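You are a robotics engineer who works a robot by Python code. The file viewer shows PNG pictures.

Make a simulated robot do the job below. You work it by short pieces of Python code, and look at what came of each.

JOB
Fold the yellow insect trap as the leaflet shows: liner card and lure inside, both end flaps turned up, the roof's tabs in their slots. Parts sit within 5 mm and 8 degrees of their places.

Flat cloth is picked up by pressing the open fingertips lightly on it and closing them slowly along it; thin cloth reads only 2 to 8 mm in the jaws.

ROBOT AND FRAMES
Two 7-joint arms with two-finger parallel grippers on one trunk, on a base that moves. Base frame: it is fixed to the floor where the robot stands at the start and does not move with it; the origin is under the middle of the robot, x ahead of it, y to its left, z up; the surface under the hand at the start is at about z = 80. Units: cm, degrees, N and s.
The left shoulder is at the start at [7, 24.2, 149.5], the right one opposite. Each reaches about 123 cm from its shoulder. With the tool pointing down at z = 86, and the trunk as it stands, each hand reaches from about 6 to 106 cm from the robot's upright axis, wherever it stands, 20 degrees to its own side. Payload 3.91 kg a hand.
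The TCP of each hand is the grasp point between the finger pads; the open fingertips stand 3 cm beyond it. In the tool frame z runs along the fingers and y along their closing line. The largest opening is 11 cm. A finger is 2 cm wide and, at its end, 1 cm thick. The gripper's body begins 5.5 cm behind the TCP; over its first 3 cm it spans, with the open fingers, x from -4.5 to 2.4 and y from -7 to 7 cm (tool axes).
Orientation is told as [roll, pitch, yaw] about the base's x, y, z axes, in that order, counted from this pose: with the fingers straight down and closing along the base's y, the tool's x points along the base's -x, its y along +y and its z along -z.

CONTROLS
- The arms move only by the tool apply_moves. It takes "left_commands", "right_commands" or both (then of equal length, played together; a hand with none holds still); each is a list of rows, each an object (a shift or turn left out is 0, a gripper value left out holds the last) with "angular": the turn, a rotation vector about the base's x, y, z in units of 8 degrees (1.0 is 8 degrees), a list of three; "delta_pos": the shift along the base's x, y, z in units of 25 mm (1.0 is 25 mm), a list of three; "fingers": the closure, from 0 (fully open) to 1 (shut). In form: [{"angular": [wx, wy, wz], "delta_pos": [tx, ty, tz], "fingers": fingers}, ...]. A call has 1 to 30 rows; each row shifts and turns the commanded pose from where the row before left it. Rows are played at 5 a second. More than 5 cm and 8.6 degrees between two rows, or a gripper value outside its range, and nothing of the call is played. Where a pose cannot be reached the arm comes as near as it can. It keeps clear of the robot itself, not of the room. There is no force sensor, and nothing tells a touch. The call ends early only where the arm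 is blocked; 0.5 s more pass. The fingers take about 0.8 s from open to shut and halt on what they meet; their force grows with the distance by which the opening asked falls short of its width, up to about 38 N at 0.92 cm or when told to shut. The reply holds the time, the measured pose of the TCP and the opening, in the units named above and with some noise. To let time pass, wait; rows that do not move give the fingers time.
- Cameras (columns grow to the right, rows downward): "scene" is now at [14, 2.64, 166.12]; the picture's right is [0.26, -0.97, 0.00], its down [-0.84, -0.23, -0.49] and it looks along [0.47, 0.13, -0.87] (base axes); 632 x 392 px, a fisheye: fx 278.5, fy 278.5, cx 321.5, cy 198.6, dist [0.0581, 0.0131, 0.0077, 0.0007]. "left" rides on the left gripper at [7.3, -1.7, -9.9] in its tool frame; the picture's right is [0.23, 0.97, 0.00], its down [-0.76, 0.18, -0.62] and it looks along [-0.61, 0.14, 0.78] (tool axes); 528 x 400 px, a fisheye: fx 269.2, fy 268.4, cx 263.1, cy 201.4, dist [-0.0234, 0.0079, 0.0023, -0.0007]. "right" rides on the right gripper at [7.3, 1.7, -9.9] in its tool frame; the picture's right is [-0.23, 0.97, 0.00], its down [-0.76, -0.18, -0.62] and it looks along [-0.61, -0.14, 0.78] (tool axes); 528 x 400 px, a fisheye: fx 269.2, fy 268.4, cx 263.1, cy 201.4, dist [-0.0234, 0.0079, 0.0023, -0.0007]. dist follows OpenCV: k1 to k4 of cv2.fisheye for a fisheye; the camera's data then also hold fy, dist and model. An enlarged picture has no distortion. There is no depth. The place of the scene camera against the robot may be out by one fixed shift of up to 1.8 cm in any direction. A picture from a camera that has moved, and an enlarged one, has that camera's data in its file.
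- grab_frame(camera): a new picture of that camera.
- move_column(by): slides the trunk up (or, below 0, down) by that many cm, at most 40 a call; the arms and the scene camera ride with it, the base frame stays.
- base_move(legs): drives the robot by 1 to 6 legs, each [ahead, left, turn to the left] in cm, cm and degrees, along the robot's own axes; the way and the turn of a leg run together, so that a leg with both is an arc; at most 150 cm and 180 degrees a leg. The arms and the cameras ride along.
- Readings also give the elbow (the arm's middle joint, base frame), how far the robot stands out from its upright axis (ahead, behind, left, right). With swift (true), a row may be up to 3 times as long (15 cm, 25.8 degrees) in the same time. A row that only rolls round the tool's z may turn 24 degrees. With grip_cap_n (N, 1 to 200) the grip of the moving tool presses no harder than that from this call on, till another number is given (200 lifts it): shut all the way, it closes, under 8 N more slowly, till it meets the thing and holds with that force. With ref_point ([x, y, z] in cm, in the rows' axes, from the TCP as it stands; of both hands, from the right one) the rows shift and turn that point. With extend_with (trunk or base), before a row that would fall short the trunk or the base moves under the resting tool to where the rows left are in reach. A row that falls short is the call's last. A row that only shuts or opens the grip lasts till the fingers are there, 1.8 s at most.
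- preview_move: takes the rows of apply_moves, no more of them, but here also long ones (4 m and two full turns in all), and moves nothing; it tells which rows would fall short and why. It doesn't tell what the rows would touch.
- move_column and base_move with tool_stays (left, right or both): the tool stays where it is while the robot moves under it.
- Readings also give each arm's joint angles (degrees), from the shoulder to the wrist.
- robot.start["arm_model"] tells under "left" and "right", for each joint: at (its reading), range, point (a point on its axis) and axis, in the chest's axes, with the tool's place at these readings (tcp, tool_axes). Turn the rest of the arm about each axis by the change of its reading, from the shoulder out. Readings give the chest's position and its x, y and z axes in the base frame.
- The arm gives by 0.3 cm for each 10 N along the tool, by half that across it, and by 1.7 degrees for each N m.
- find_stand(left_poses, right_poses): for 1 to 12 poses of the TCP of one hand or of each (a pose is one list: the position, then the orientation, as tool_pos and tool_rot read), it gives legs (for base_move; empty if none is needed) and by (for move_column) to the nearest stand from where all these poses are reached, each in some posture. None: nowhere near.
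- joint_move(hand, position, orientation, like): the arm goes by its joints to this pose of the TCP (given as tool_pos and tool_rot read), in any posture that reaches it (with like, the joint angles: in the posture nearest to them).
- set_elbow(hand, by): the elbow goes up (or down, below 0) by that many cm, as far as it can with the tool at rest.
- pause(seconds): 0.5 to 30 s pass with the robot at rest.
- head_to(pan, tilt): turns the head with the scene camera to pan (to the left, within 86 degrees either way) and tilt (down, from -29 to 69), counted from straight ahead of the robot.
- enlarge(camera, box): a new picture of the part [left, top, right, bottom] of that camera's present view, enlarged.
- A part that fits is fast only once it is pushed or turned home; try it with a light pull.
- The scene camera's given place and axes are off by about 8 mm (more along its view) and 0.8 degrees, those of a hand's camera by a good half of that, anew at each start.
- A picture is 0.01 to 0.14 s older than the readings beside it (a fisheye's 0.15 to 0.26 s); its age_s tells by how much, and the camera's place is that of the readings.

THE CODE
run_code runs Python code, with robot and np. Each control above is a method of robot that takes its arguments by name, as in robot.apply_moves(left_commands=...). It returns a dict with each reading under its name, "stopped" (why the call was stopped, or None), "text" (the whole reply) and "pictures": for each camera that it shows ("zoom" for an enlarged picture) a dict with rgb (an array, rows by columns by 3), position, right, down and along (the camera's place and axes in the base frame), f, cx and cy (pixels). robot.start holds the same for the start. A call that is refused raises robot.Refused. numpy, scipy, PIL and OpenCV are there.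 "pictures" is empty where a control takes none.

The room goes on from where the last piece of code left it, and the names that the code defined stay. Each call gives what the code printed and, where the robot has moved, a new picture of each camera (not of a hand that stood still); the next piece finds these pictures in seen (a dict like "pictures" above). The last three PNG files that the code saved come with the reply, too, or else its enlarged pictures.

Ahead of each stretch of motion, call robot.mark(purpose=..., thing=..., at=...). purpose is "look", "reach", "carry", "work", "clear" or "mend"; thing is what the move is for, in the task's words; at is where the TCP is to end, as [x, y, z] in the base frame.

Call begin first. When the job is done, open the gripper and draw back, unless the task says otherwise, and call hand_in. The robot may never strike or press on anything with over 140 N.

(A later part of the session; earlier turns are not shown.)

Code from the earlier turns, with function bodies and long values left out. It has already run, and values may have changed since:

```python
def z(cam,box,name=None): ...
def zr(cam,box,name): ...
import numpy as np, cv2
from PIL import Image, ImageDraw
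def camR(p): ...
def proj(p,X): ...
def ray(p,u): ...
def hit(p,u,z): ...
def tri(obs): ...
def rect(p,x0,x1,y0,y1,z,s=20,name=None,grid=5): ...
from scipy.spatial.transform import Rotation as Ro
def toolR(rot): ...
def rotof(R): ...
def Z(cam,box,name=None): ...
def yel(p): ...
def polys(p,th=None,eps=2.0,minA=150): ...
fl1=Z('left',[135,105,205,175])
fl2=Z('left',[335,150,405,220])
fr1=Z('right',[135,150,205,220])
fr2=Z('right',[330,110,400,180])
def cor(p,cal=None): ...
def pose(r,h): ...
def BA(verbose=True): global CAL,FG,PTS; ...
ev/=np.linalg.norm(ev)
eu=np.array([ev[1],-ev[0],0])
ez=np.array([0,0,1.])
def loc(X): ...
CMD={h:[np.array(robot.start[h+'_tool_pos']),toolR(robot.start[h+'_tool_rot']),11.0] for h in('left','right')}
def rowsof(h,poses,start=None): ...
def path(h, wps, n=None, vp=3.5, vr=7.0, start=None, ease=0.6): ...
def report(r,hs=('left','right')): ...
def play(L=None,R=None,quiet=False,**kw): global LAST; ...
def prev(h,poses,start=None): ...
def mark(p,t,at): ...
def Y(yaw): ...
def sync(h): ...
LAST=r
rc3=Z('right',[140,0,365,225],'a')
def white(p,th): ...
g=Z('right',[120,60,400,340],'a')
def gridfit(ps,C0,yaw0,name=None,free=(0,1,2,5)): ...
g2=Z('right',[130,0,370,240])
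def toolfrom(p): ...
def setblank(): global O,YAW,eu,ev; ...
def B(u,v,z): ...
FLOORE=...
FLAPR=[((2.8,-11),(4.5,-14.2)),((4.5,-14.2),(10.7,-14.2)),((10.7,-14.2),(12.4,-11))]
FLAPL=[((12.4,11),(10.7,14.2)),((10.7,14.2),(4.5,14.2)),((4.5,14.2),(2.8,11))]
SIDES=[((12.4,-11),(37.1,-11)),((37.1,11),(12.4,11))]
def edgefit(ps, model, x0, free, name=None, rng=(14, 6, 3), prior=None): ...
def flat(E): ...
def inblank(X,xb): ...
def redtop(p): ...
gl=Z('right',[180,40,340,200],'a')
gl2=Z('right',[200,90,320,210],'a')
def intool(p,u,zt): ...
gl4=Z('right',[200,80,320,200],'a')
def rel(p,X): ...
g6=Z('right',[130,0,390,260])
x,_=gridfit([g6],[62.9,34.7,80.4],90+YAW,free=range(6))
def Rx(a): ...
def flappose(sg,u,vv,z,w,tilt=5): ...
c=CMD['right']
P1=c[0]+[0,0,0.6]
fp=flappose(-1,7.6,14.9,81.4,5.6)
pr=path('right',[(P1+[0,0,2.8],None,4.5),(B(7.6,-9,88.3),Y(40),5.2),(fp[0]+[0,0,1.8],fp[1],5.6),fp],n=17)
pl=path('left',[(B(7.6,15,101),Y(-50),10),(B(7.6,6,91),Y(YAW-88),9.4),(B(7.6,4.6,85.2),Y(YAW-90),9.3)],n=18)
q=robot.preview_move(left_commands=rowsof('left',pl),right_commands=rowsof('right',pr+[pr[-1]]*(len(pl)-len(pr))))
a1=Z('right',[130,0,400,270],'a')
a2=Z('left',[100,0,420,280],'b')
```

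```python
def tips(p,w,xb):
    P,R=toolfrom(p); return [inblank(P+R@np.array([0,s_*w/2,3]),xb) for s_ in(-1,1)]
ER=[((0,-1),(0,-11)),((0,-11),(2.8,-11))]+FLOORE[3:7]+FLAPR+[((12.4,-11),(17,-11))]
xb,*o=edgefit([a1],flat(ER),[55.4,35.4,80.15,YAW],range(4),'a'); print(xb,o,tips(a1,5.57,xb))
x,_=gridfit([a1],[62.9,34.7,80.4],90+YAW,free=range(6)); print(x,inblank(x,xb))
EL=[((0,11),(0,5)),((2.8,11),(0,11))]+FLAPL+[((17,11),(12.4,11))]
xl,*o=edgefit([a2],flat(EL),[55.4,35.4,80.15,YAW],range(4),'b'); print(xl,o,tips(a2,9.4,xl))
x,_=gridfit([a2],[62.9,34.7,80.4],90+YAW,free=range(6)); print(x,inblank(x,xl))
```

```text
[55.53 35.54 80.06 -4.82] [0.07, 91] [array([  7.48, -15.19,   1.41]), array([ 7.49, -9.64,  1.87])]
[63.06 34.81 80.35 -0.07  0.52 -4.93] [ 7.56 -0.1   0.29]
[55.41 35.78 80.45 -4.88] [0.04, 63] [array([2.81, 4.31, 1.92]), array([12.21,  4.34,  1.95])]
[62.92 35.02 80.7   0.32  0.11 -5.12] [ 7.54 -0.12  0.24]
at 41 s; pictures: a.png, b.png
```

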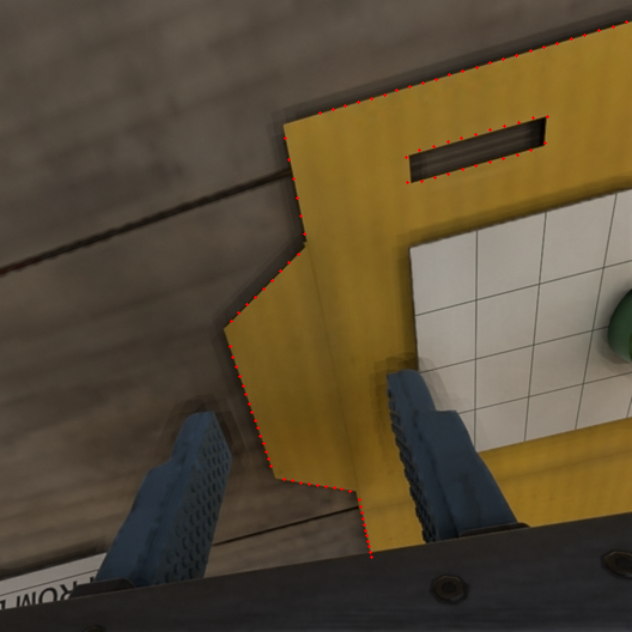

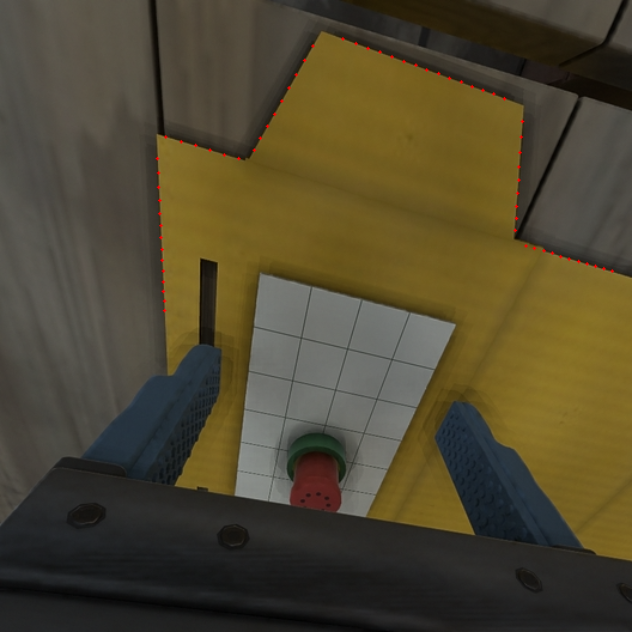

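```python
cl=CMD['left']; cr=CMD['right']
pl=path('left',[(cl[0]+0.08*eu+[0,0,-2.6],None,None)],n=5)
pr=path('right',[(cr[0]+0.4*ev+0.1*eu+[0,0,-1.45],None,None)],n=5)
r=play(L=pl,R=pr)
a1=Z('right',[130,0,400,270]); a2=Z('left',[100,0,420,280]); a4=Z('right',[170,120,280,230],'b')
xb,*o=edgefit([a1],flat(ER),[55.4,35.4,80.15,YAW],range(4),'a'); print(xb,o,tips(a1,5.57,xb),toolfrom(a1)[0])
xl,*o=edgefit([a2],flat(EL),[55.4,35.6,80.35,YAW],range(4)); print(xl,o,tips(a2,9.4,xl),toolfrom(a2)[0])
```

```text
left [63.44 39.34 83.32] [  0.   -0.1 -94.7] w 9.39 | err [ 0.   -0.    0.72] [-0.1   0.01  0.06] j [ 41.  30. -78.  96.  47. -80. -30.] elb [ 40.  82. 113.]
right [62.2  23.04 83.4 ] [ 4.7 -0.1 -4.9] w 5.57 | err [0.12 0.21 0.22] [-0.31 -0.07 -0.14] j [ 12.  22. -37. 100.  28. -93.  43.] elb [ 21.  -9. 100.]
t 42.1 stopped None
[55.57 35.65 79.95 -4.83] [0.13, 82] [array([  7.55, -14.71,   0.15]), array([ 7.56, -9.16,  0.62])] [62.06 22.87 83.33]
[55.42 35.77 80.29 -4.91] [0.06, 60] [array([2.79, 4.36, 0.07]), array([12.19,  4.39,  0.06])] [63.26 39.49 83.36]
at 42 s; pictures: scene, right, left, b.png, a.png
```

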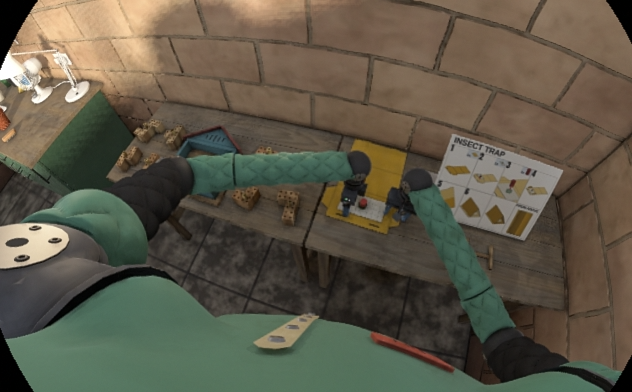

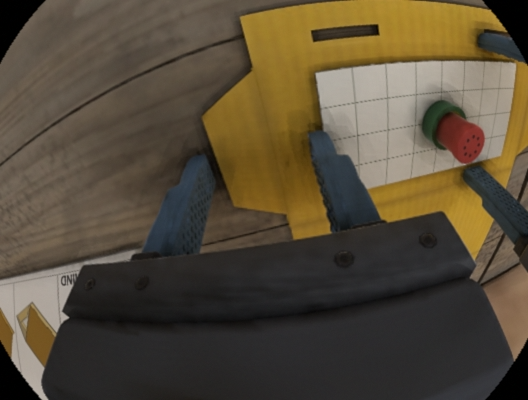

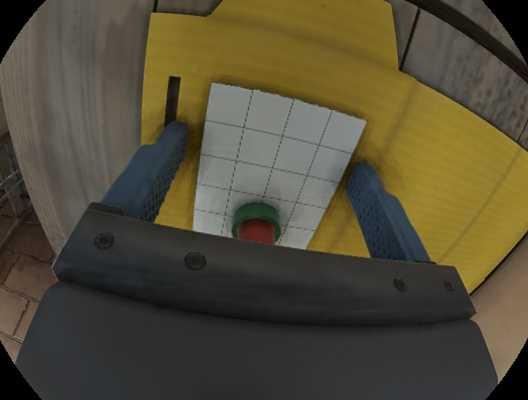

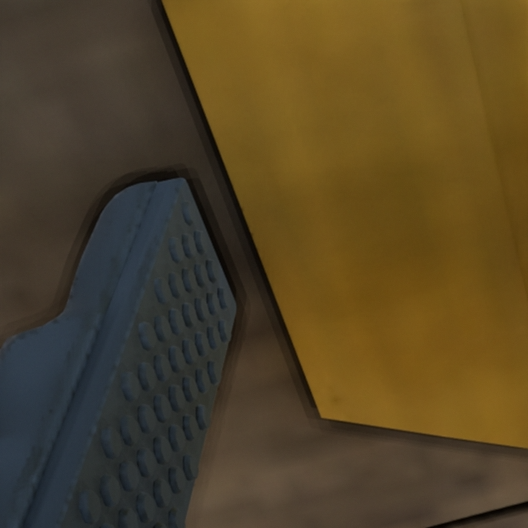

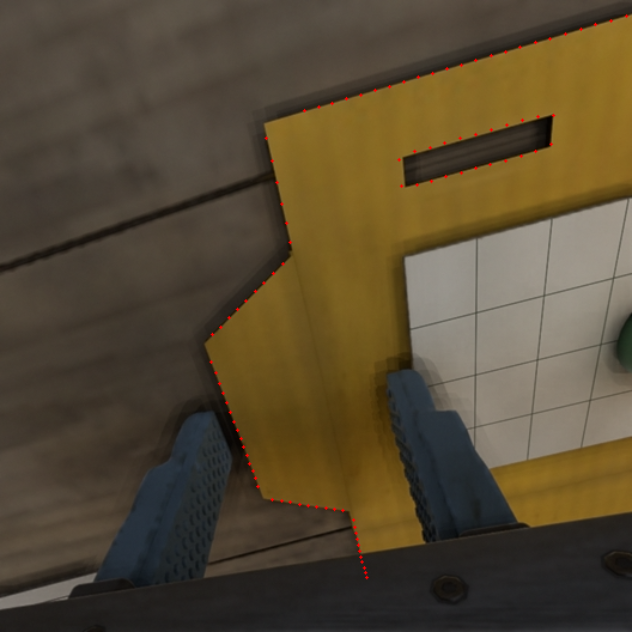

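```python
cr=CMD['right']; P1=cr[0]+[0,0,-0.22]
mark('work','right end flap',B(7.6,-10,85))
r=play(R=[[P1,cr[1],5.6],[P1,cr[1],3.6],[P1,cr[1],3.6],[P1,cr[1],3.6]],grip_cap_n=6)
a1=Z('right',[130,0,400,270]); a4=Z('right',[170,120,280,230],'b')
xb,*o=edgefit([a1],flat(ER),[55.4,35.4,80.15,YAW],range(4)); print(xb,o,tips(a1,r['right_width'],xb),toolfrom(a1)[0])
```

```text
right [62.25 22.64 83.24] [ 4.3 -0.2 -4.8] w 3.94 | err [ 0.17 -0.19  0.28] [-0.71 -0.14 -0.04] j [ 13.  22. -37. 100.  28. -93.  43.] elb [ 21.  -8. 100.]
t 44.8 stopped None
[55.59 35.6  79.96 -4.69] [0.16, 67] [array([  7.63, -14.22,  -0.06]), array([  7.63, -10.3 ,   0.24])] [62.17 22.54 83.04]
at 45 s; pictures: scene, right, b.png
```

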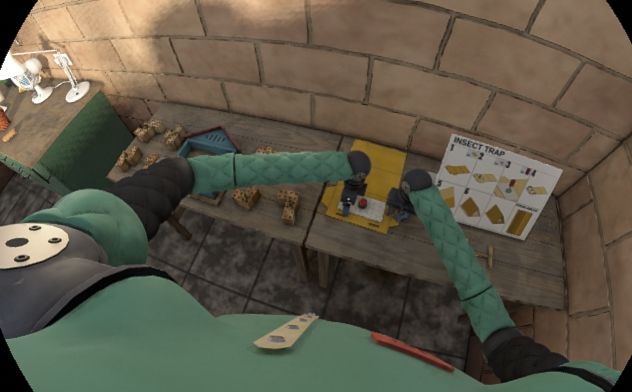

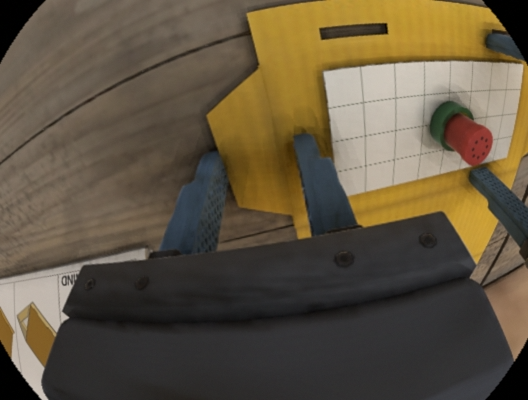

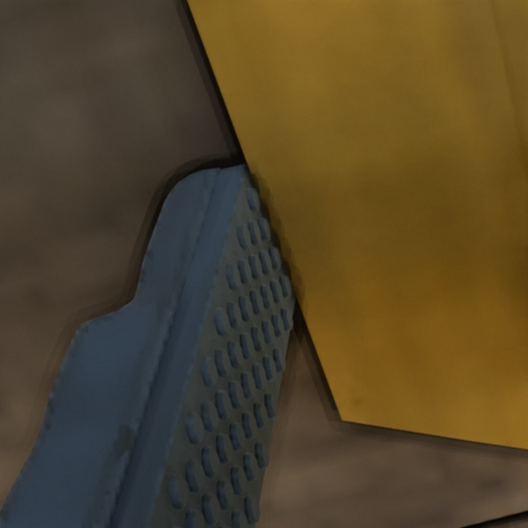

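```python
cr=CMD['right']; PA=cr[0].copy()
def arc(th): t=np.radians(th); return (3.2*(1-np.cos(t))-0.12*np.sin(t))*ev+3.2*np.sin(t)*ez
r=play(R=[[PA+arc(t),cr[1],3.6] for t in(4,11,19,27,34,40)])
a1=Z('right',[130,0,400,270],'a'); a4=Z('right',[170,100,300,230],'b')
```

```text
right [62.31 23.64 85.06] [ 4.7 -0.3 -4.8] w 3.54 | err [0.17 0.14 0.04] [-0.32 -0.27 -0.04] j [ 13.  21. -37. 101.  28. -95.  44.] elb [ 22.  -8. 100.]
t 46.4 stopped None
at 46 s; pictures: scene, right, a.png, b.png
```

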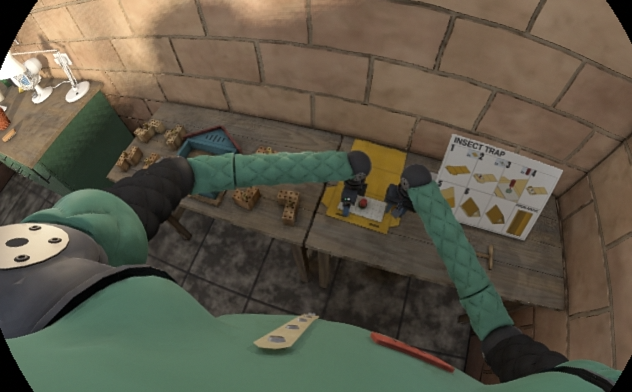

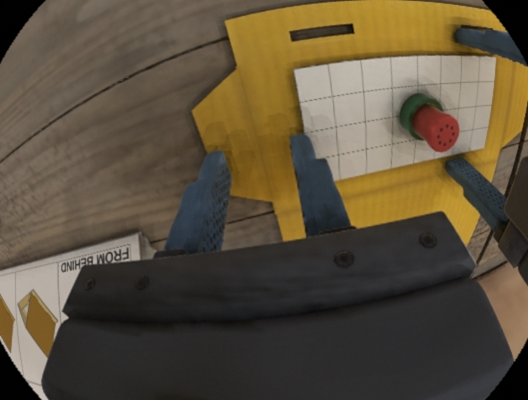

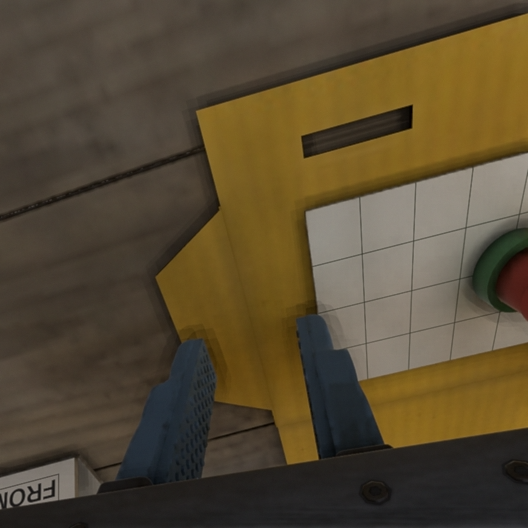

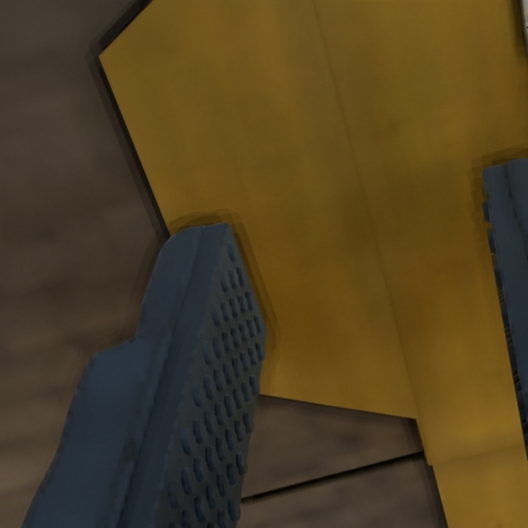

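```python
HZ=-0.15
def tobase(Q,x):
    a=np.radians(x[3]); Q=np.array(Q,float); return x[:3]+Q[...,:1]*np.array([np.cos(a),np.sin(a),0])+Q[...,1:2]*np.array([-np.sin(a),np.cos(a),0])+Q[...,2:]*ez
def flappt(u,s,t,sg,th):
    # s from the hinge, t off the top face (negative: into the card)
    a=np.radians(th); t=t-HZ; return [u,sg*(11+s*np.cos(a)-t*np.sin(a)),HZ+s*np.sin(a)+t*np.cos(a)]
def flapmodel(E,sg,t=0,which=(0,1,2)):
    E=np.array(E,float); E=np.concatenate([E,np.zeros(E.shape[:2]+(1,))],2)
    F=[((2.8,0),(4.5,3.2)),((4.5,3.2),(10.7,3.2)),((10.7,3.2),(12.4,0))]
    return lambda x: tobase(np.concatenate([E,np.array([[flappt(u,s,t,sg,x[4]) for u,s in F[i]] for i in which])]),x)
ER0=[((0,-1),(0,-11)),((0,-11),(2.8,-11))]+FLOORE[3:7]+[((12.4,-11),(15,-11))]
print(edgefit([a1],flapmodel(ER0,-1),[55.5,35.5,80.05,YAW,5],range(5),'a'))
a3=Z('scene',[315,165,420,245],'b');print(edgefit([a3],flat(FLOORE+FLAPL+SIDES),[55.3,35.4,80.3,YAW],range(4)))
```

```text
(array([55.46, 35.58, 80.  , -4.7 ,  3.29]), 0.07, 76)
(array([55.31, 35.44, 80.31, -4.75]), 0.12, 172)
at 46 s; pictures: a.png, b.png
```

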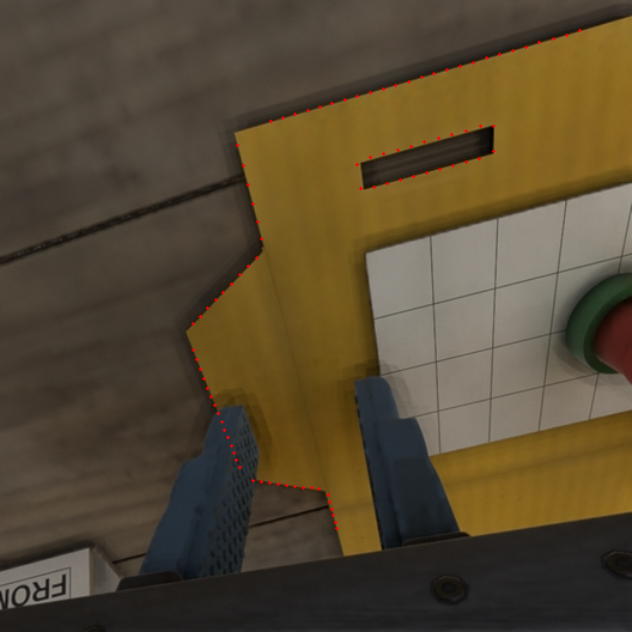

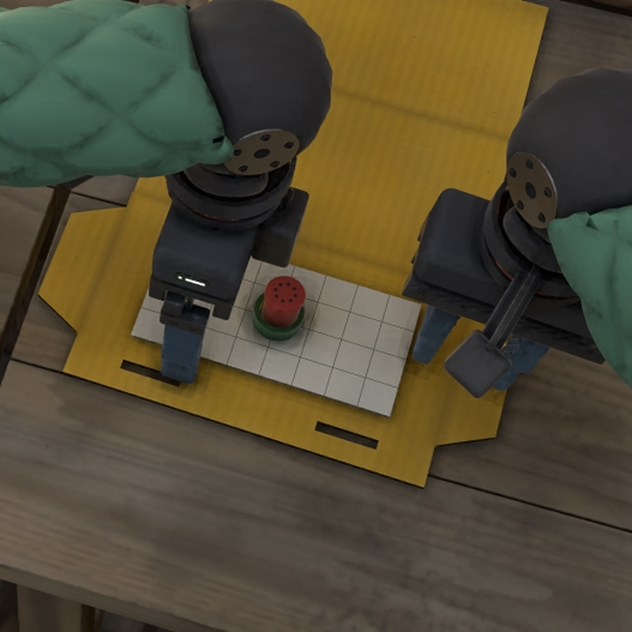

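```python
cr=CMD['right']; PB=PA+[0,0,-0.05]
mark('mend','right end flap',PB)
r=play(R=[[PA+arc(30)-0.6*ev,cr[1],5.4],[PB+[0,0,0.6],cr[1],5.6],[PB,cr[1],5.6],[PB,cr[1],5.6],[PB,cr[1],3.4],[PB,cr[1],3.4]])
def flapR(th0,name=None,t=0):
    global a1
    a1=Z('right',[130,0,400,270]); x,*o=edgefit([a1],flapmodel(ER0,-1,t),[55.5,35.55,80.0,YAW,th0],range(5),name); print(x,o,tips(a1,LAST['right_width'],x)); return x
flapR(3); i1=Z('right',[170,110,280,220])
mark('work','right end flap',B(7.6,-10,85))
r=play(R=[[PA+arc(t),cr[1],3.4] for t in(3,7,11)])
flapR(9,'a'); i2=Z('right',[170,110,280,220]); Image.fromarray(np.hstack([i1['rgb'],i2['rgb']])).save('b.png')
```

```text
right [62.42 22.63 83.12] [ 3.6  0.  -4.9] w 3.88 | err [ 0.34 -0.2   0.21] [-1.4   0.12 -0.14] j [ 13.  21. -37.  99.  27. -94.  43.] elb [ 21.  -8. 100.]
t 52.6 stopped None
[55.57 35.65 79.93 -4.8   2.52] [0.09, 71] [array([  7.73, -14.23,  -0.02]), array([  7.74, -10.36,   0.22])]
right [62.22 22.95 83.8 ] [ 5.  -0.2 -4.9] w 3.44 | err [0.13 0.09 0.23] [-0.02 -0.2  -0.14] j [ 12.  22. -36. 100.  28. -93.  43.] elb [ 21.  -8. 100.]
t 54.2 stopped None
[55.43 35.57 80.08 -4.79  3.  ] [0.09, 77] [array([  7.54, -13.57,   0.48]), array([  7.54, -10.14,   0.78])]
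at 54 s; pictures: scene, right, a.png, b.png
```

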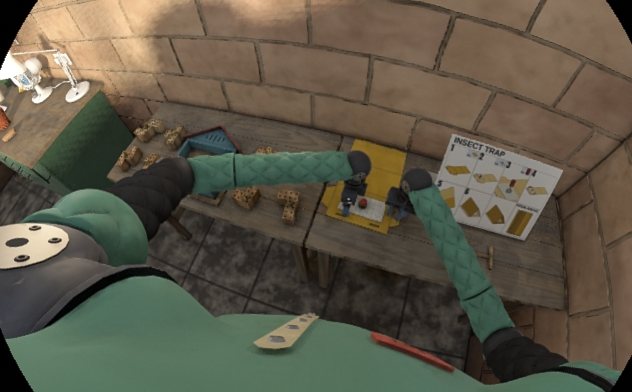

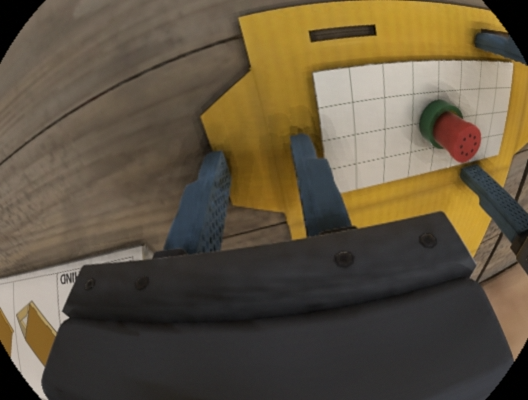

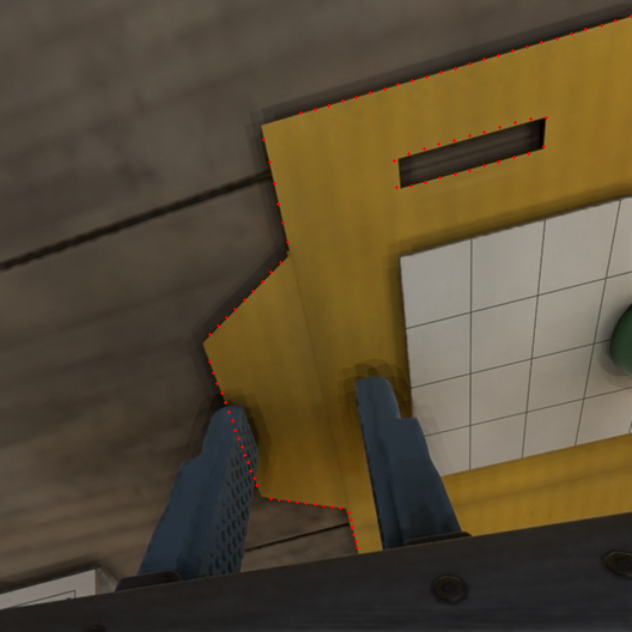

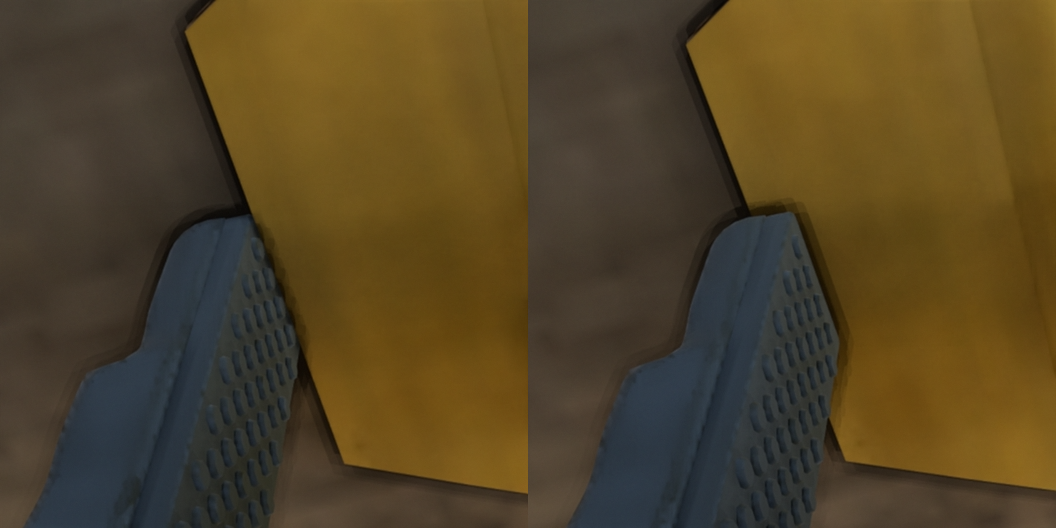

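```python
fr3=Z('right',[195,135,255,195]); fr4=Z('right',[270,115,330,175]); fl3=Z('left',[155,105,215,165]); fl4=Z('left',[330,145,390,205])
def mk(p,w,s_):
    im=p['rgb'].copy(); P,R=toolfrom(p); uv=proj(cor(p),P+np.array([[1+FG[0],s_*(w/2+FG[1]),3],[-1-FG[0],s_*(w/2+FG[1]),3]])@R.T); print(uv.round(1).tolist())
    for u in uv: cv2.circle(im,tuple(int(round(t)) for t in u),2,(255,0,0),-1)
    return np.clip(im*1.6,0,255).astype(np.uint8)
Image.fromarray(np.vstack([np.hstack([mk(fr3,3.43,-1),mk(fr4,3.43,1)]),np.hstack([mk(fl3,9.39,-1),mk(fl4,9.39,1)])])).save('a.png')
Image.fromarray(np.vstack([np.hstack([mk(fr1,10.99,-1),mk(fr2,10.99,1)]),np.hstack([mk(fl1,11,-1),mk(fl2,11,1)])])).save('b.png')
print(LAST['text'])
```

```text
[[243.9, 154.1], [322.2, 373.1]]
[[153.7, 207.5], [196.5, 441.6]]
[[306.3, 204.8], [292.6, 456.2]]
[[233.5, 176.6], [122.6, 384.7]]
[[214.0, 129.1], [311.3, 308.2]]
[[182.6, 152.6], [182.1, 354.6]]
[[307.3, 171.7], [304.4, 381.5]]
[[245.0, 144.5], [146.8, 315.8]]
t: 54.2
left_tool_pos: [63.48, 39.37, 83.31]
left_tool_rot: [0.0, 0.0, -94.7]
left_width: 9.39
left_joint angles: [41.1, 30.6, -78.0, 96.2, 46.8, -80.3, -29.8]
left_elbow: [39.53, 82.46, 113.18]
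right_tool_pos: [62.22, 22.95, 83.8]
right_tool_rot: [5.0, -0.2, -4.9]
right_width: 3.44
right_joint angles: [12.4, 21.5, -36.5, 100.4, 28.0, -93.2, 43.0]
right_elbow: [20.56, -8.11, 100.23]
right joints allow a turn about the tool's z of: [120.0, -250.0]
trunk travel left (down, up): [-94.0, 0.0]
robot x, y, heading: [0.03, 33.33, 0.1]
stands out: [69.6, 27.0, 57.4, 51.3]
chest position: [1.13, 33.72, 149.53]
chest axes: [[1.0, -0.0006, -0.0065], [0.0006, 1.0, -0.0003], [0.0065, 0.0003, 1.0]]
head pan, tilt: [15.1, 60.5]
at 54 s; pictures: a.png, b.png
```

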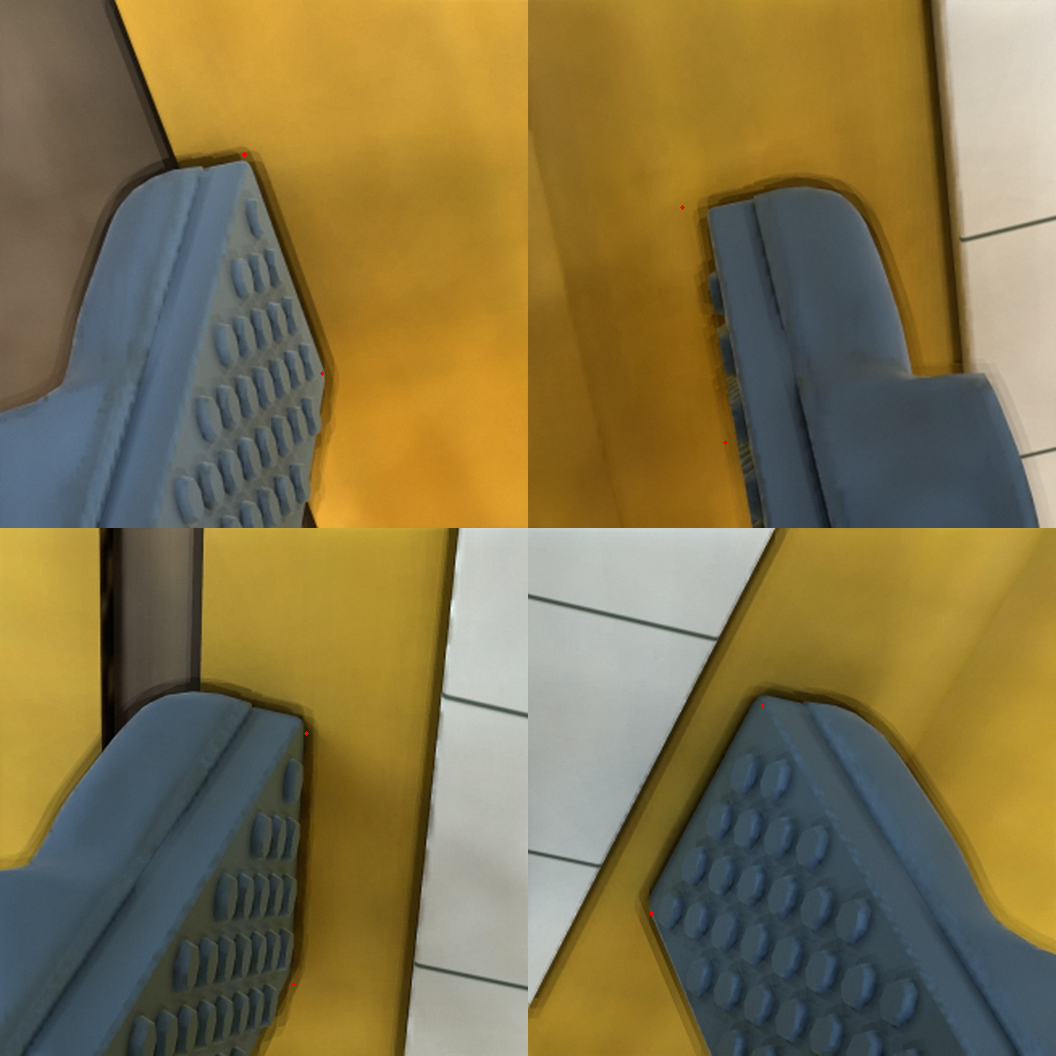

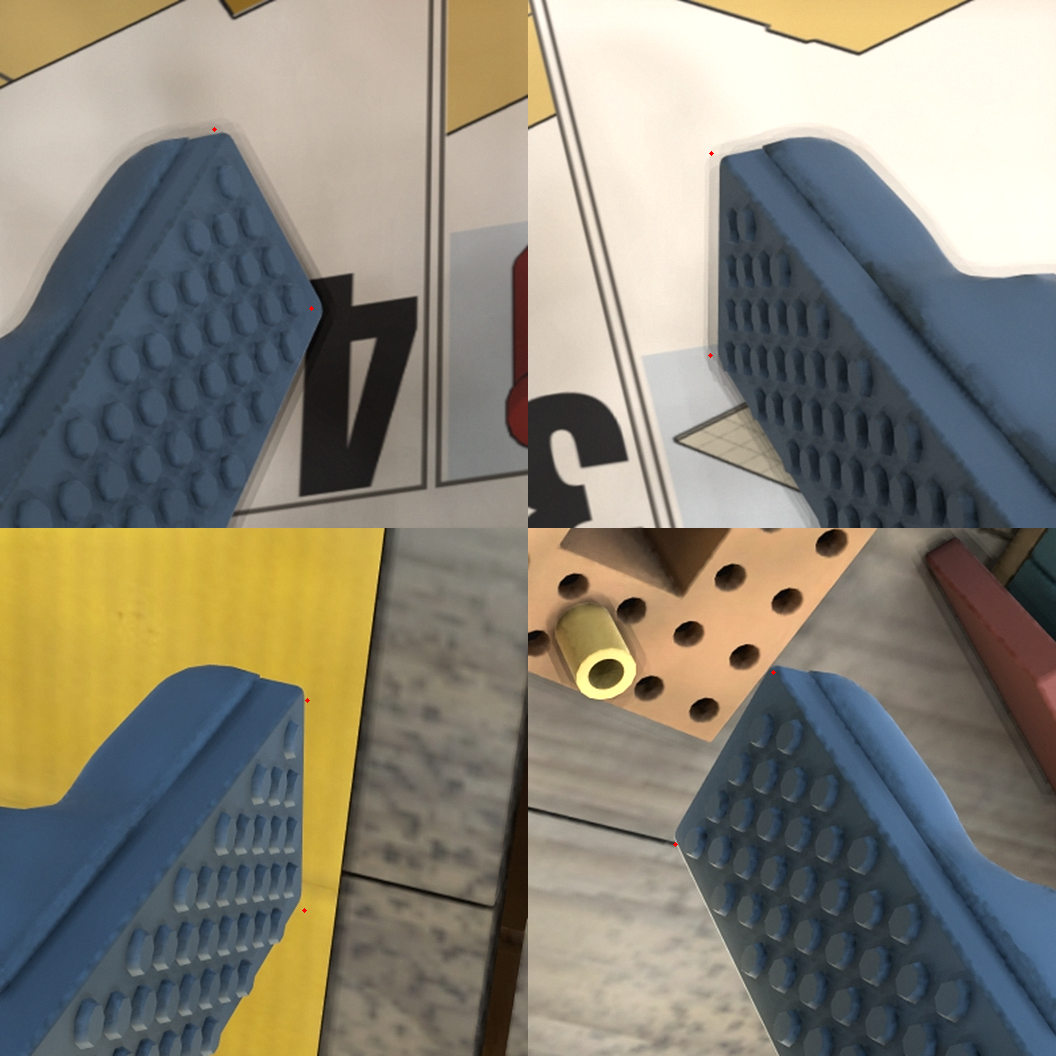

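```python
D=[(fr1,(228,132),fr2,(192,158),10.98),(rc3,(123,416),rc3,(453,347),10.26),(g2,(150,394),g2,(437,333),9.14),(g,(130,207),g,(402,150),9.14),(gl,(103,402),gl,(412,338),5.58),(gl2,(101,283),gl2,(399,219),3.8),(fr3,(246,160),fr4,(181,207),3.44),(gl4,(170,316),gl4,(330,280),2.01)]
g['cam']='right'
W=[]
for p,u,q,v,w in D:
    a,b=intool(p,u,3),intool(q,v,3); W.append((w,b[1]-a[1])); print(w,a,b,round(b[1]-a[1]-w,2))
print(np.polyfit(*np.array(W).T,1).round(4).tolist())
for p,u,q,v,w in[(fl1,(304,160),fl2,(247,137),11.02),(fl3,(303,189),fl4,(234,166),9.39)]:
    a,b=intool(p,u,3),intool(q,v,3); print(w,a,b,round(b[1]-a[1]-w,2))
```

```text
10.98 [ 0.92 -5.46  3.  ] [0.9  5.64 3.  ] 0.11
10.26 [ 0.88 -5.14  3.  ] [0.88 5.29 3.  ] 0.17
9.14 [ 0.87 -4.82  3.  ] [0.9 5.  3. ] 0.68
9.14 [ 0.85 -4.8   3.  ] [0.86 4.97 3.  ] 0.63
5.58 [ 0.89 -2.95  3.  ] [0.87 3.11 3.  ] 0.48
3.8 [ 0.91 -1.87  3.  ] [0.93 2.08 3.  ] 0.15
3.44 [ 0.92 -1.78  3.  ] [0.93 1.97 3.  ] 0.31
2.01 [ 0.88 -0.97  3.  ] [0.92 1.2  3.  ] 0.16
[1.015, 0.2339]
11.02 [ 1.06 -5.59  3.  ] [1.04 5.55 3.  ] 0.12
9.39 [ 1.07 -4.79  3.  ] [1.05 4.72 3.  ] 0.12
at 54 s; pictures: none, as the robot has not moved
```

```python
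cr=CMD['right']; PB=PA+[0,0,-0.38]+0.15*ev
mark('mend','right end flap',PB)
r=play(R=[[cr[0],cr[1],5.8],[PB+[0,0,0.6],cr[1],5.8],[PB,cr[1],5.8],[PB,cr[1],5.8]])
flapR(3); i1=Z('right',[170,110,280,220],'a'); print(toolfrom(a1)[0])
```

```text
right [62.17 23.03 83.34] [ 4.5 -0.3 -4.8] w 5.84 | err [0.07 0.05 0.76] [-0.52 -0.26 -0.04] j [ 13.  21. -37. 100.  28. -93.  43.] elb [ 21.  -8. 100.]
t 55.6 stopped None
[55.59 35.66 80.01 -4.77  3.61] [0.11, 82] [array([  7.6 , -14.74,   0.01]), array([ 7.6 , -8.92,  0.46])]
[62.15 23.01 83.24]
at 56 s; pictures: scene, right, a.png
```

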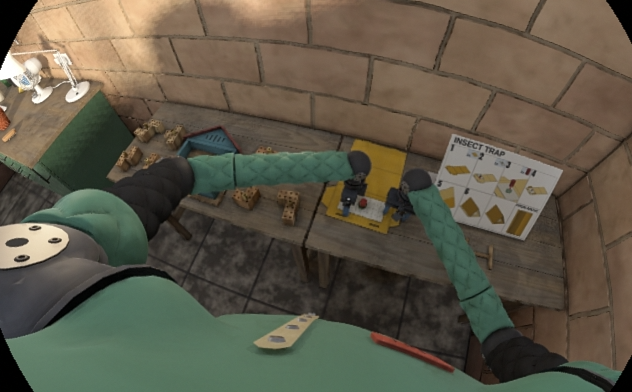

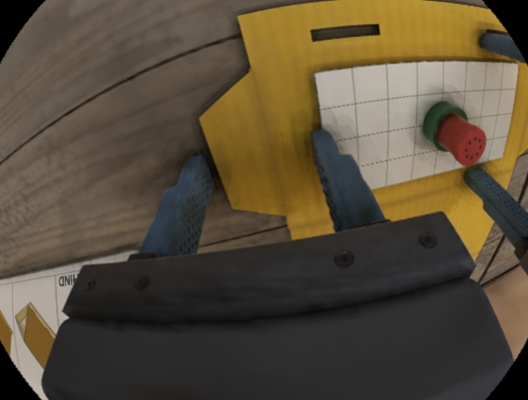

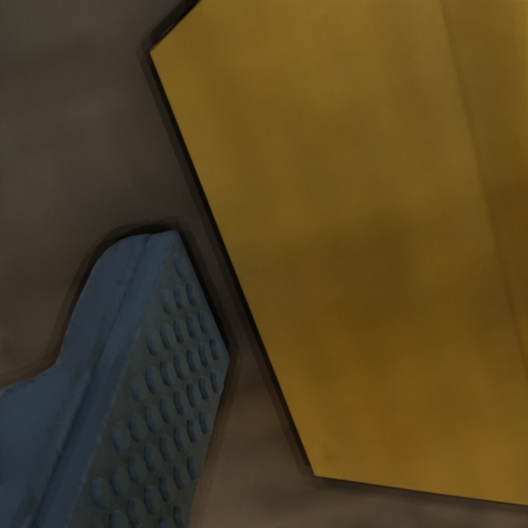

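```python
cr=CMD['right']; PB=PA+[0,0,0.02]+0.15*ev; cl=CMD['left']
r=play(L=[[cl[0]+[0,0,-0.4],cl[1],cl[2]]])
r=play(R=[[PB,cr[1],5.8],[PB,cr[1],3.0],[PB,cr[1],3.0]],grip_cap_n=10)
ims=[];
def obs():
    x=flapR(3); s_=Z('scene',[375,195,415,240]); i=Z('right',[170,110,280,220]); ims.append(np.vstack([i['rgb'],cv2.resize(s_['rgb'],(528,528))]))
obs()
mark('work','right end flap',B(7.6,-10,85))
r=play(R=[[PB+[0,0,0.1],cr[1],3.0],[PB+[0,0,0.2],cr[1],3.0]]); obs()
Image.fromarray(np.hstack(ims)).save('a.png')
```

```text
left [63.48 39.36 83.31] [  0.    0.  -94.7] w 9.39 | err [0.04 0.02 1.11] [0.   0.   0.06] j [ 41.  30. -78.  96.  47. -80. -30.] elb [ 39.  82. 114.]
t 56.0 stopped None
right [62.14 22.55 83.17] [ 3.8 -0.2 -4.7] w 3.8 | err [ 0.04 -0.43  0.19] [-1.21 -0.1   0.05] j [ 13.  21. -37.  99.  27. -94.  43.] elb [ 21.  -8. 100.]
t 61.5 stopped None
[55.65 35.58 79.99 -4.87  3.63] [0.12, 69] [array([  7.6 , -14.22,   0.  ]), array([  7.6 , -10.43,   0.25])]
right [62.15 22.55 83.19] [ 3.9 -0.2 -4.8] w 3.77 | err [ 0.05 -0.43  0.01] [-1.11 -0.11 -0.04] j [ 13.  21. -37. 100.  27. -93.  43.] elb [ 21.  -8. 100.]
t 62.3 stopped None
[55.63 35.6  80.05 -4.82  3.04] [0.1, 74] [array([  7.6 , -14.2 ,  -0.01]), array([  7.59, -10.44,   0.24])]
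at 63 s; pictures: scene, right, a.png
```

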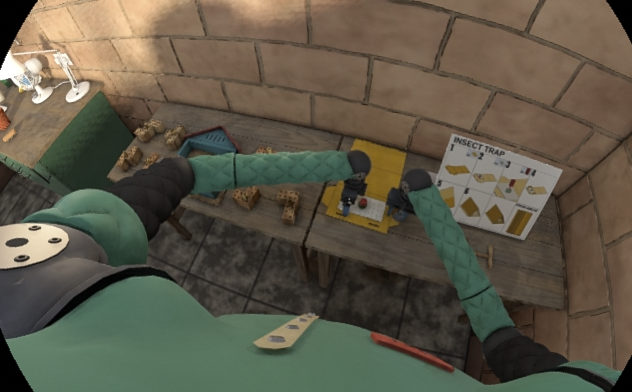

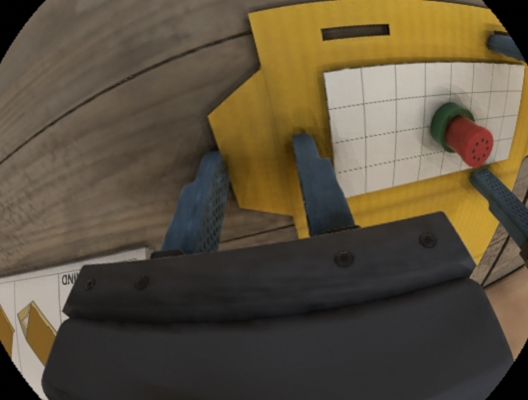

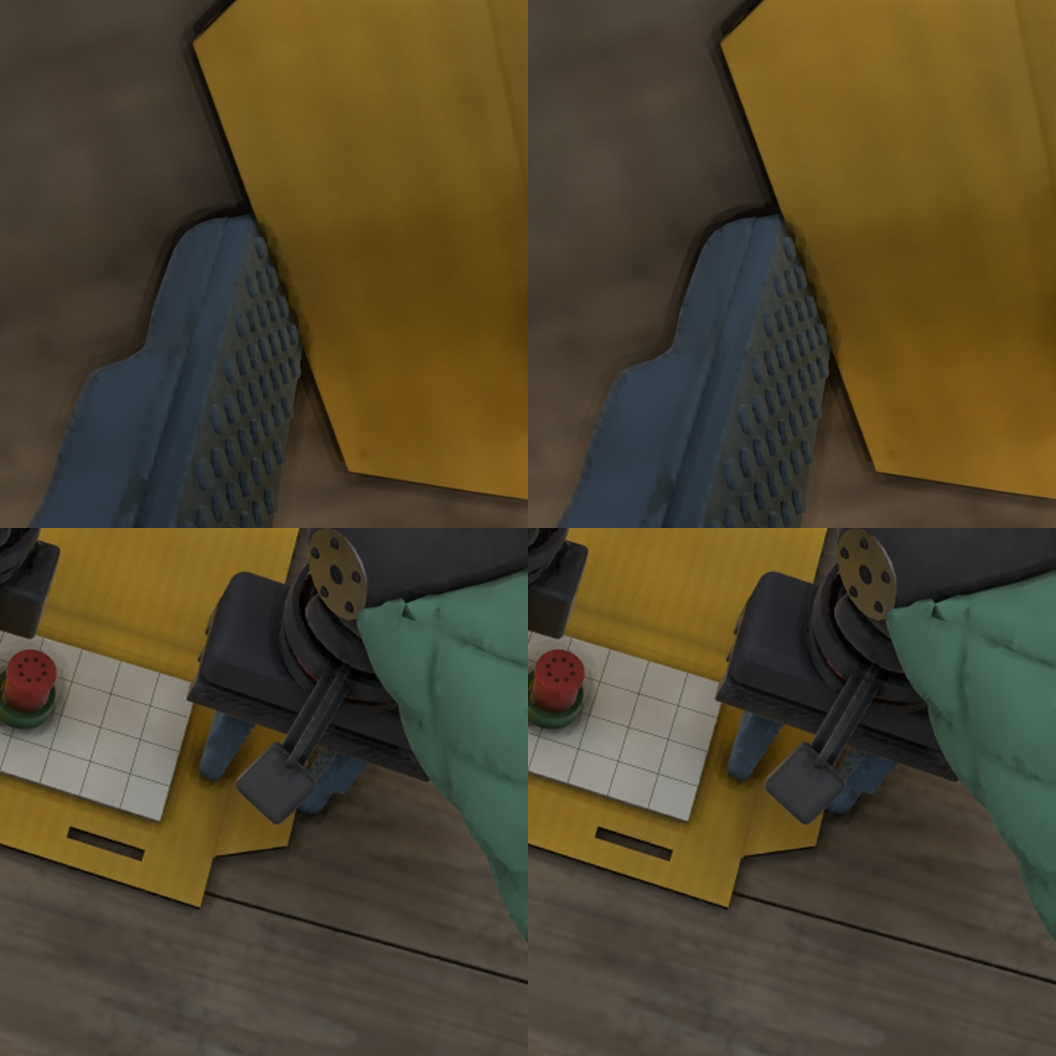

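```python
ims=ims[-1:]
r=play(R=[[PB+[0,0,0.3],cr[1],3.0],[PB+[0,0,0.42],cr[1],3.0]]); obs()
Image.fromarray(np.hstack(ims)).save('a.png')
```

```text
right [62.12 22.42 83.41] [ 4.1 -0.3 -4.7] w 3.78 | err [ 0.02 -0.56  0.01] [-0.92 -0.22  0.05] j [ 13.  22. -37. 100.  27. -94.  43.] elb [ 21.  -8. 100.]
t 65.3 stopped None
[55.73 35.66 80.06 -4.79  6.12] [0.15, 79] [array([  7.6 , -14.19,   0.18]), array([  7.59, -10.42,   0.45])]
at 66 s; pictures: scene, a.png
```

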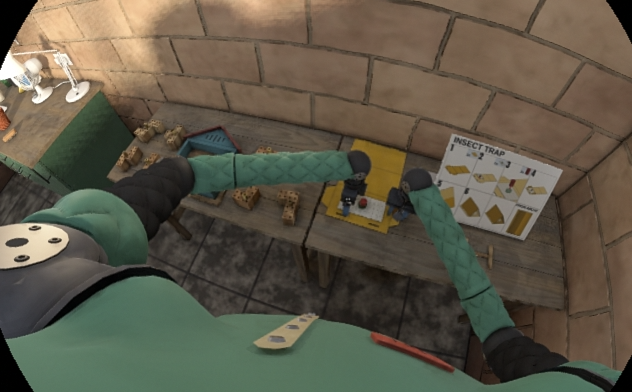

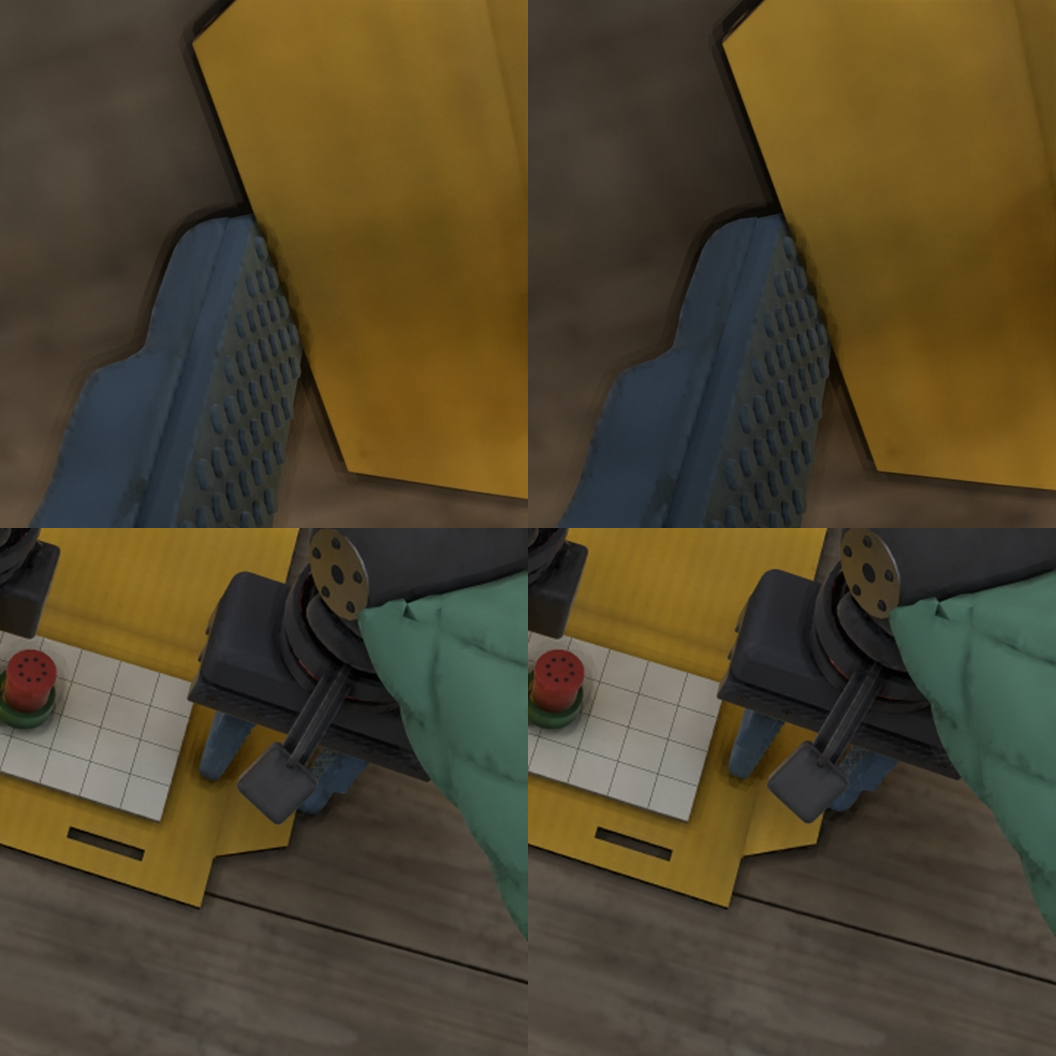

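```python
ims=ims[-1:]; PC=PB+[0,0,0.22]
r=play(R=[[PC+arc(t),cr[1],3.0] for t in(6,9,12,16,20)]); 
def obs(th):
    x=flapR(th); s_=Z('scene',[375,195,415,240]); i=Z('right',[170,110,280,220]); ims.append(np.vstack([i['rgb'],cv2.resize(s_['rgb'],(528,528))])); Image.fromarray(np.hstack(ims[-2:])).save('a.png'); return x
obs(22)
```

```text
right [62.11 23.24 84.43] [ 5.1 -0.1 -4.8] w 3.04 | err [0.   0.11 0.13] [ 0.09 -0.11 -0.04] j [ 13.  21. -36. 101.  28. -94.  43.] elb [ 21.  -8. 100.]
t 69.1 stopped None
[55.57 35.5  79.98 -4.77  2.45] [0.07, 78] [array([  7.5 , -13.09,   1.28]), array([  7.49, -10.06,   1.55])]
at 69 s; pictures: scene, right, a.png
```

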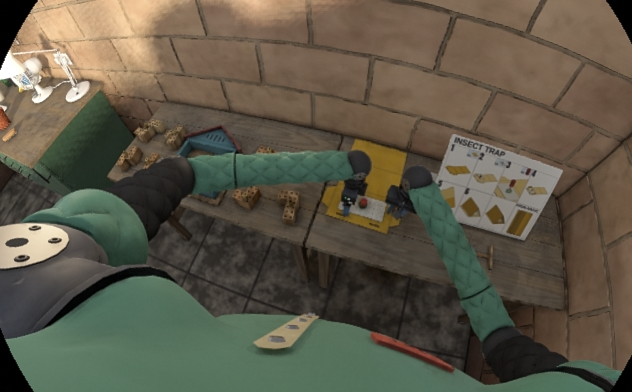

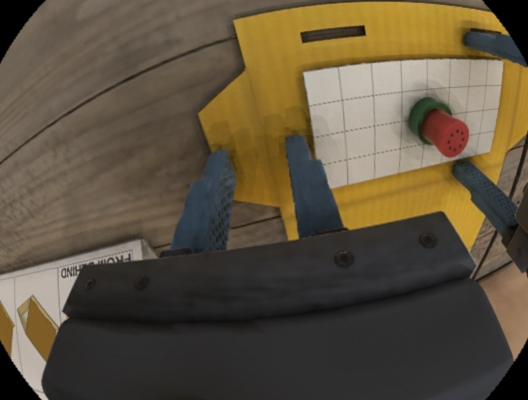

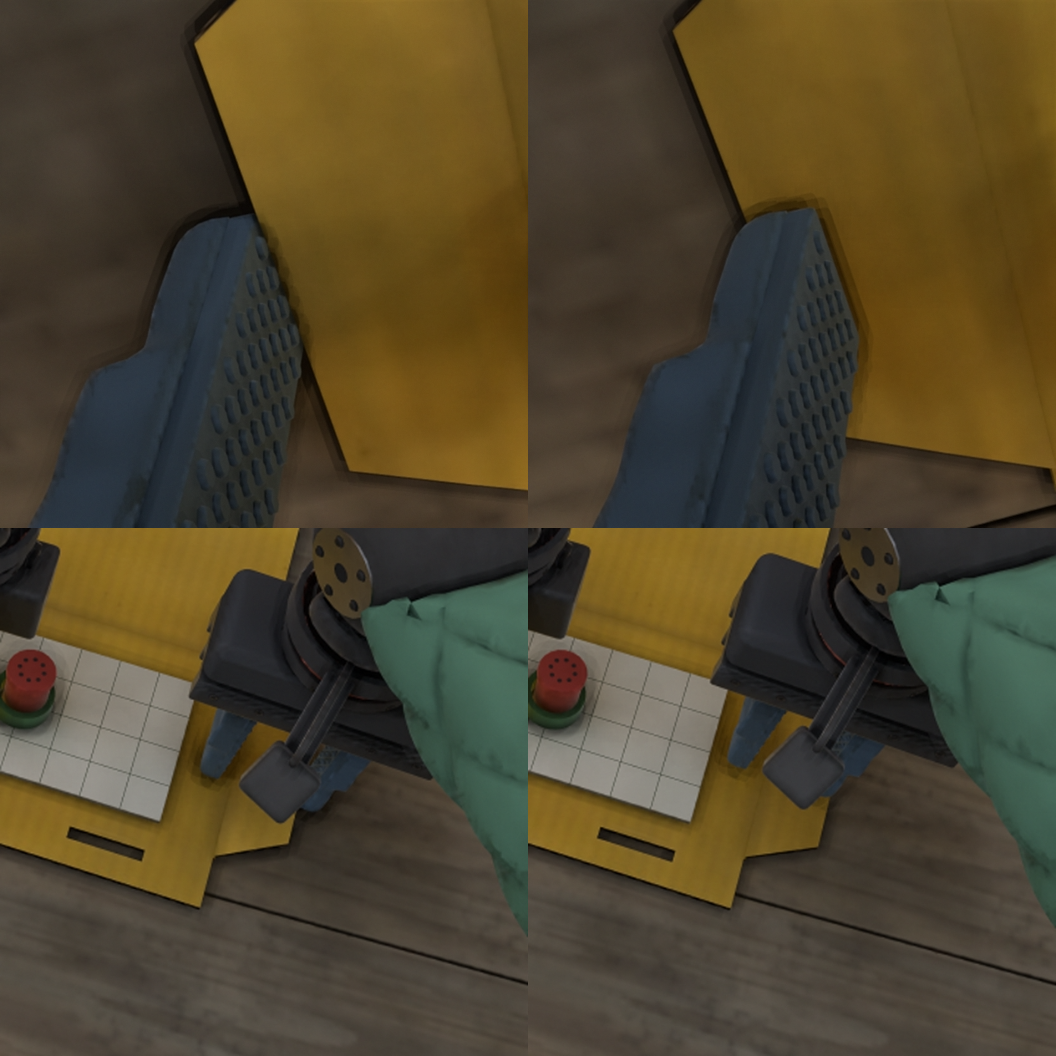

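```python
st=Z('scene',[270,190,420,310],'a')
rect(cor(st),30,72,8,68,80.0,15,'b')
```

```text
at 69 s; pictures: a.png, b.png
```

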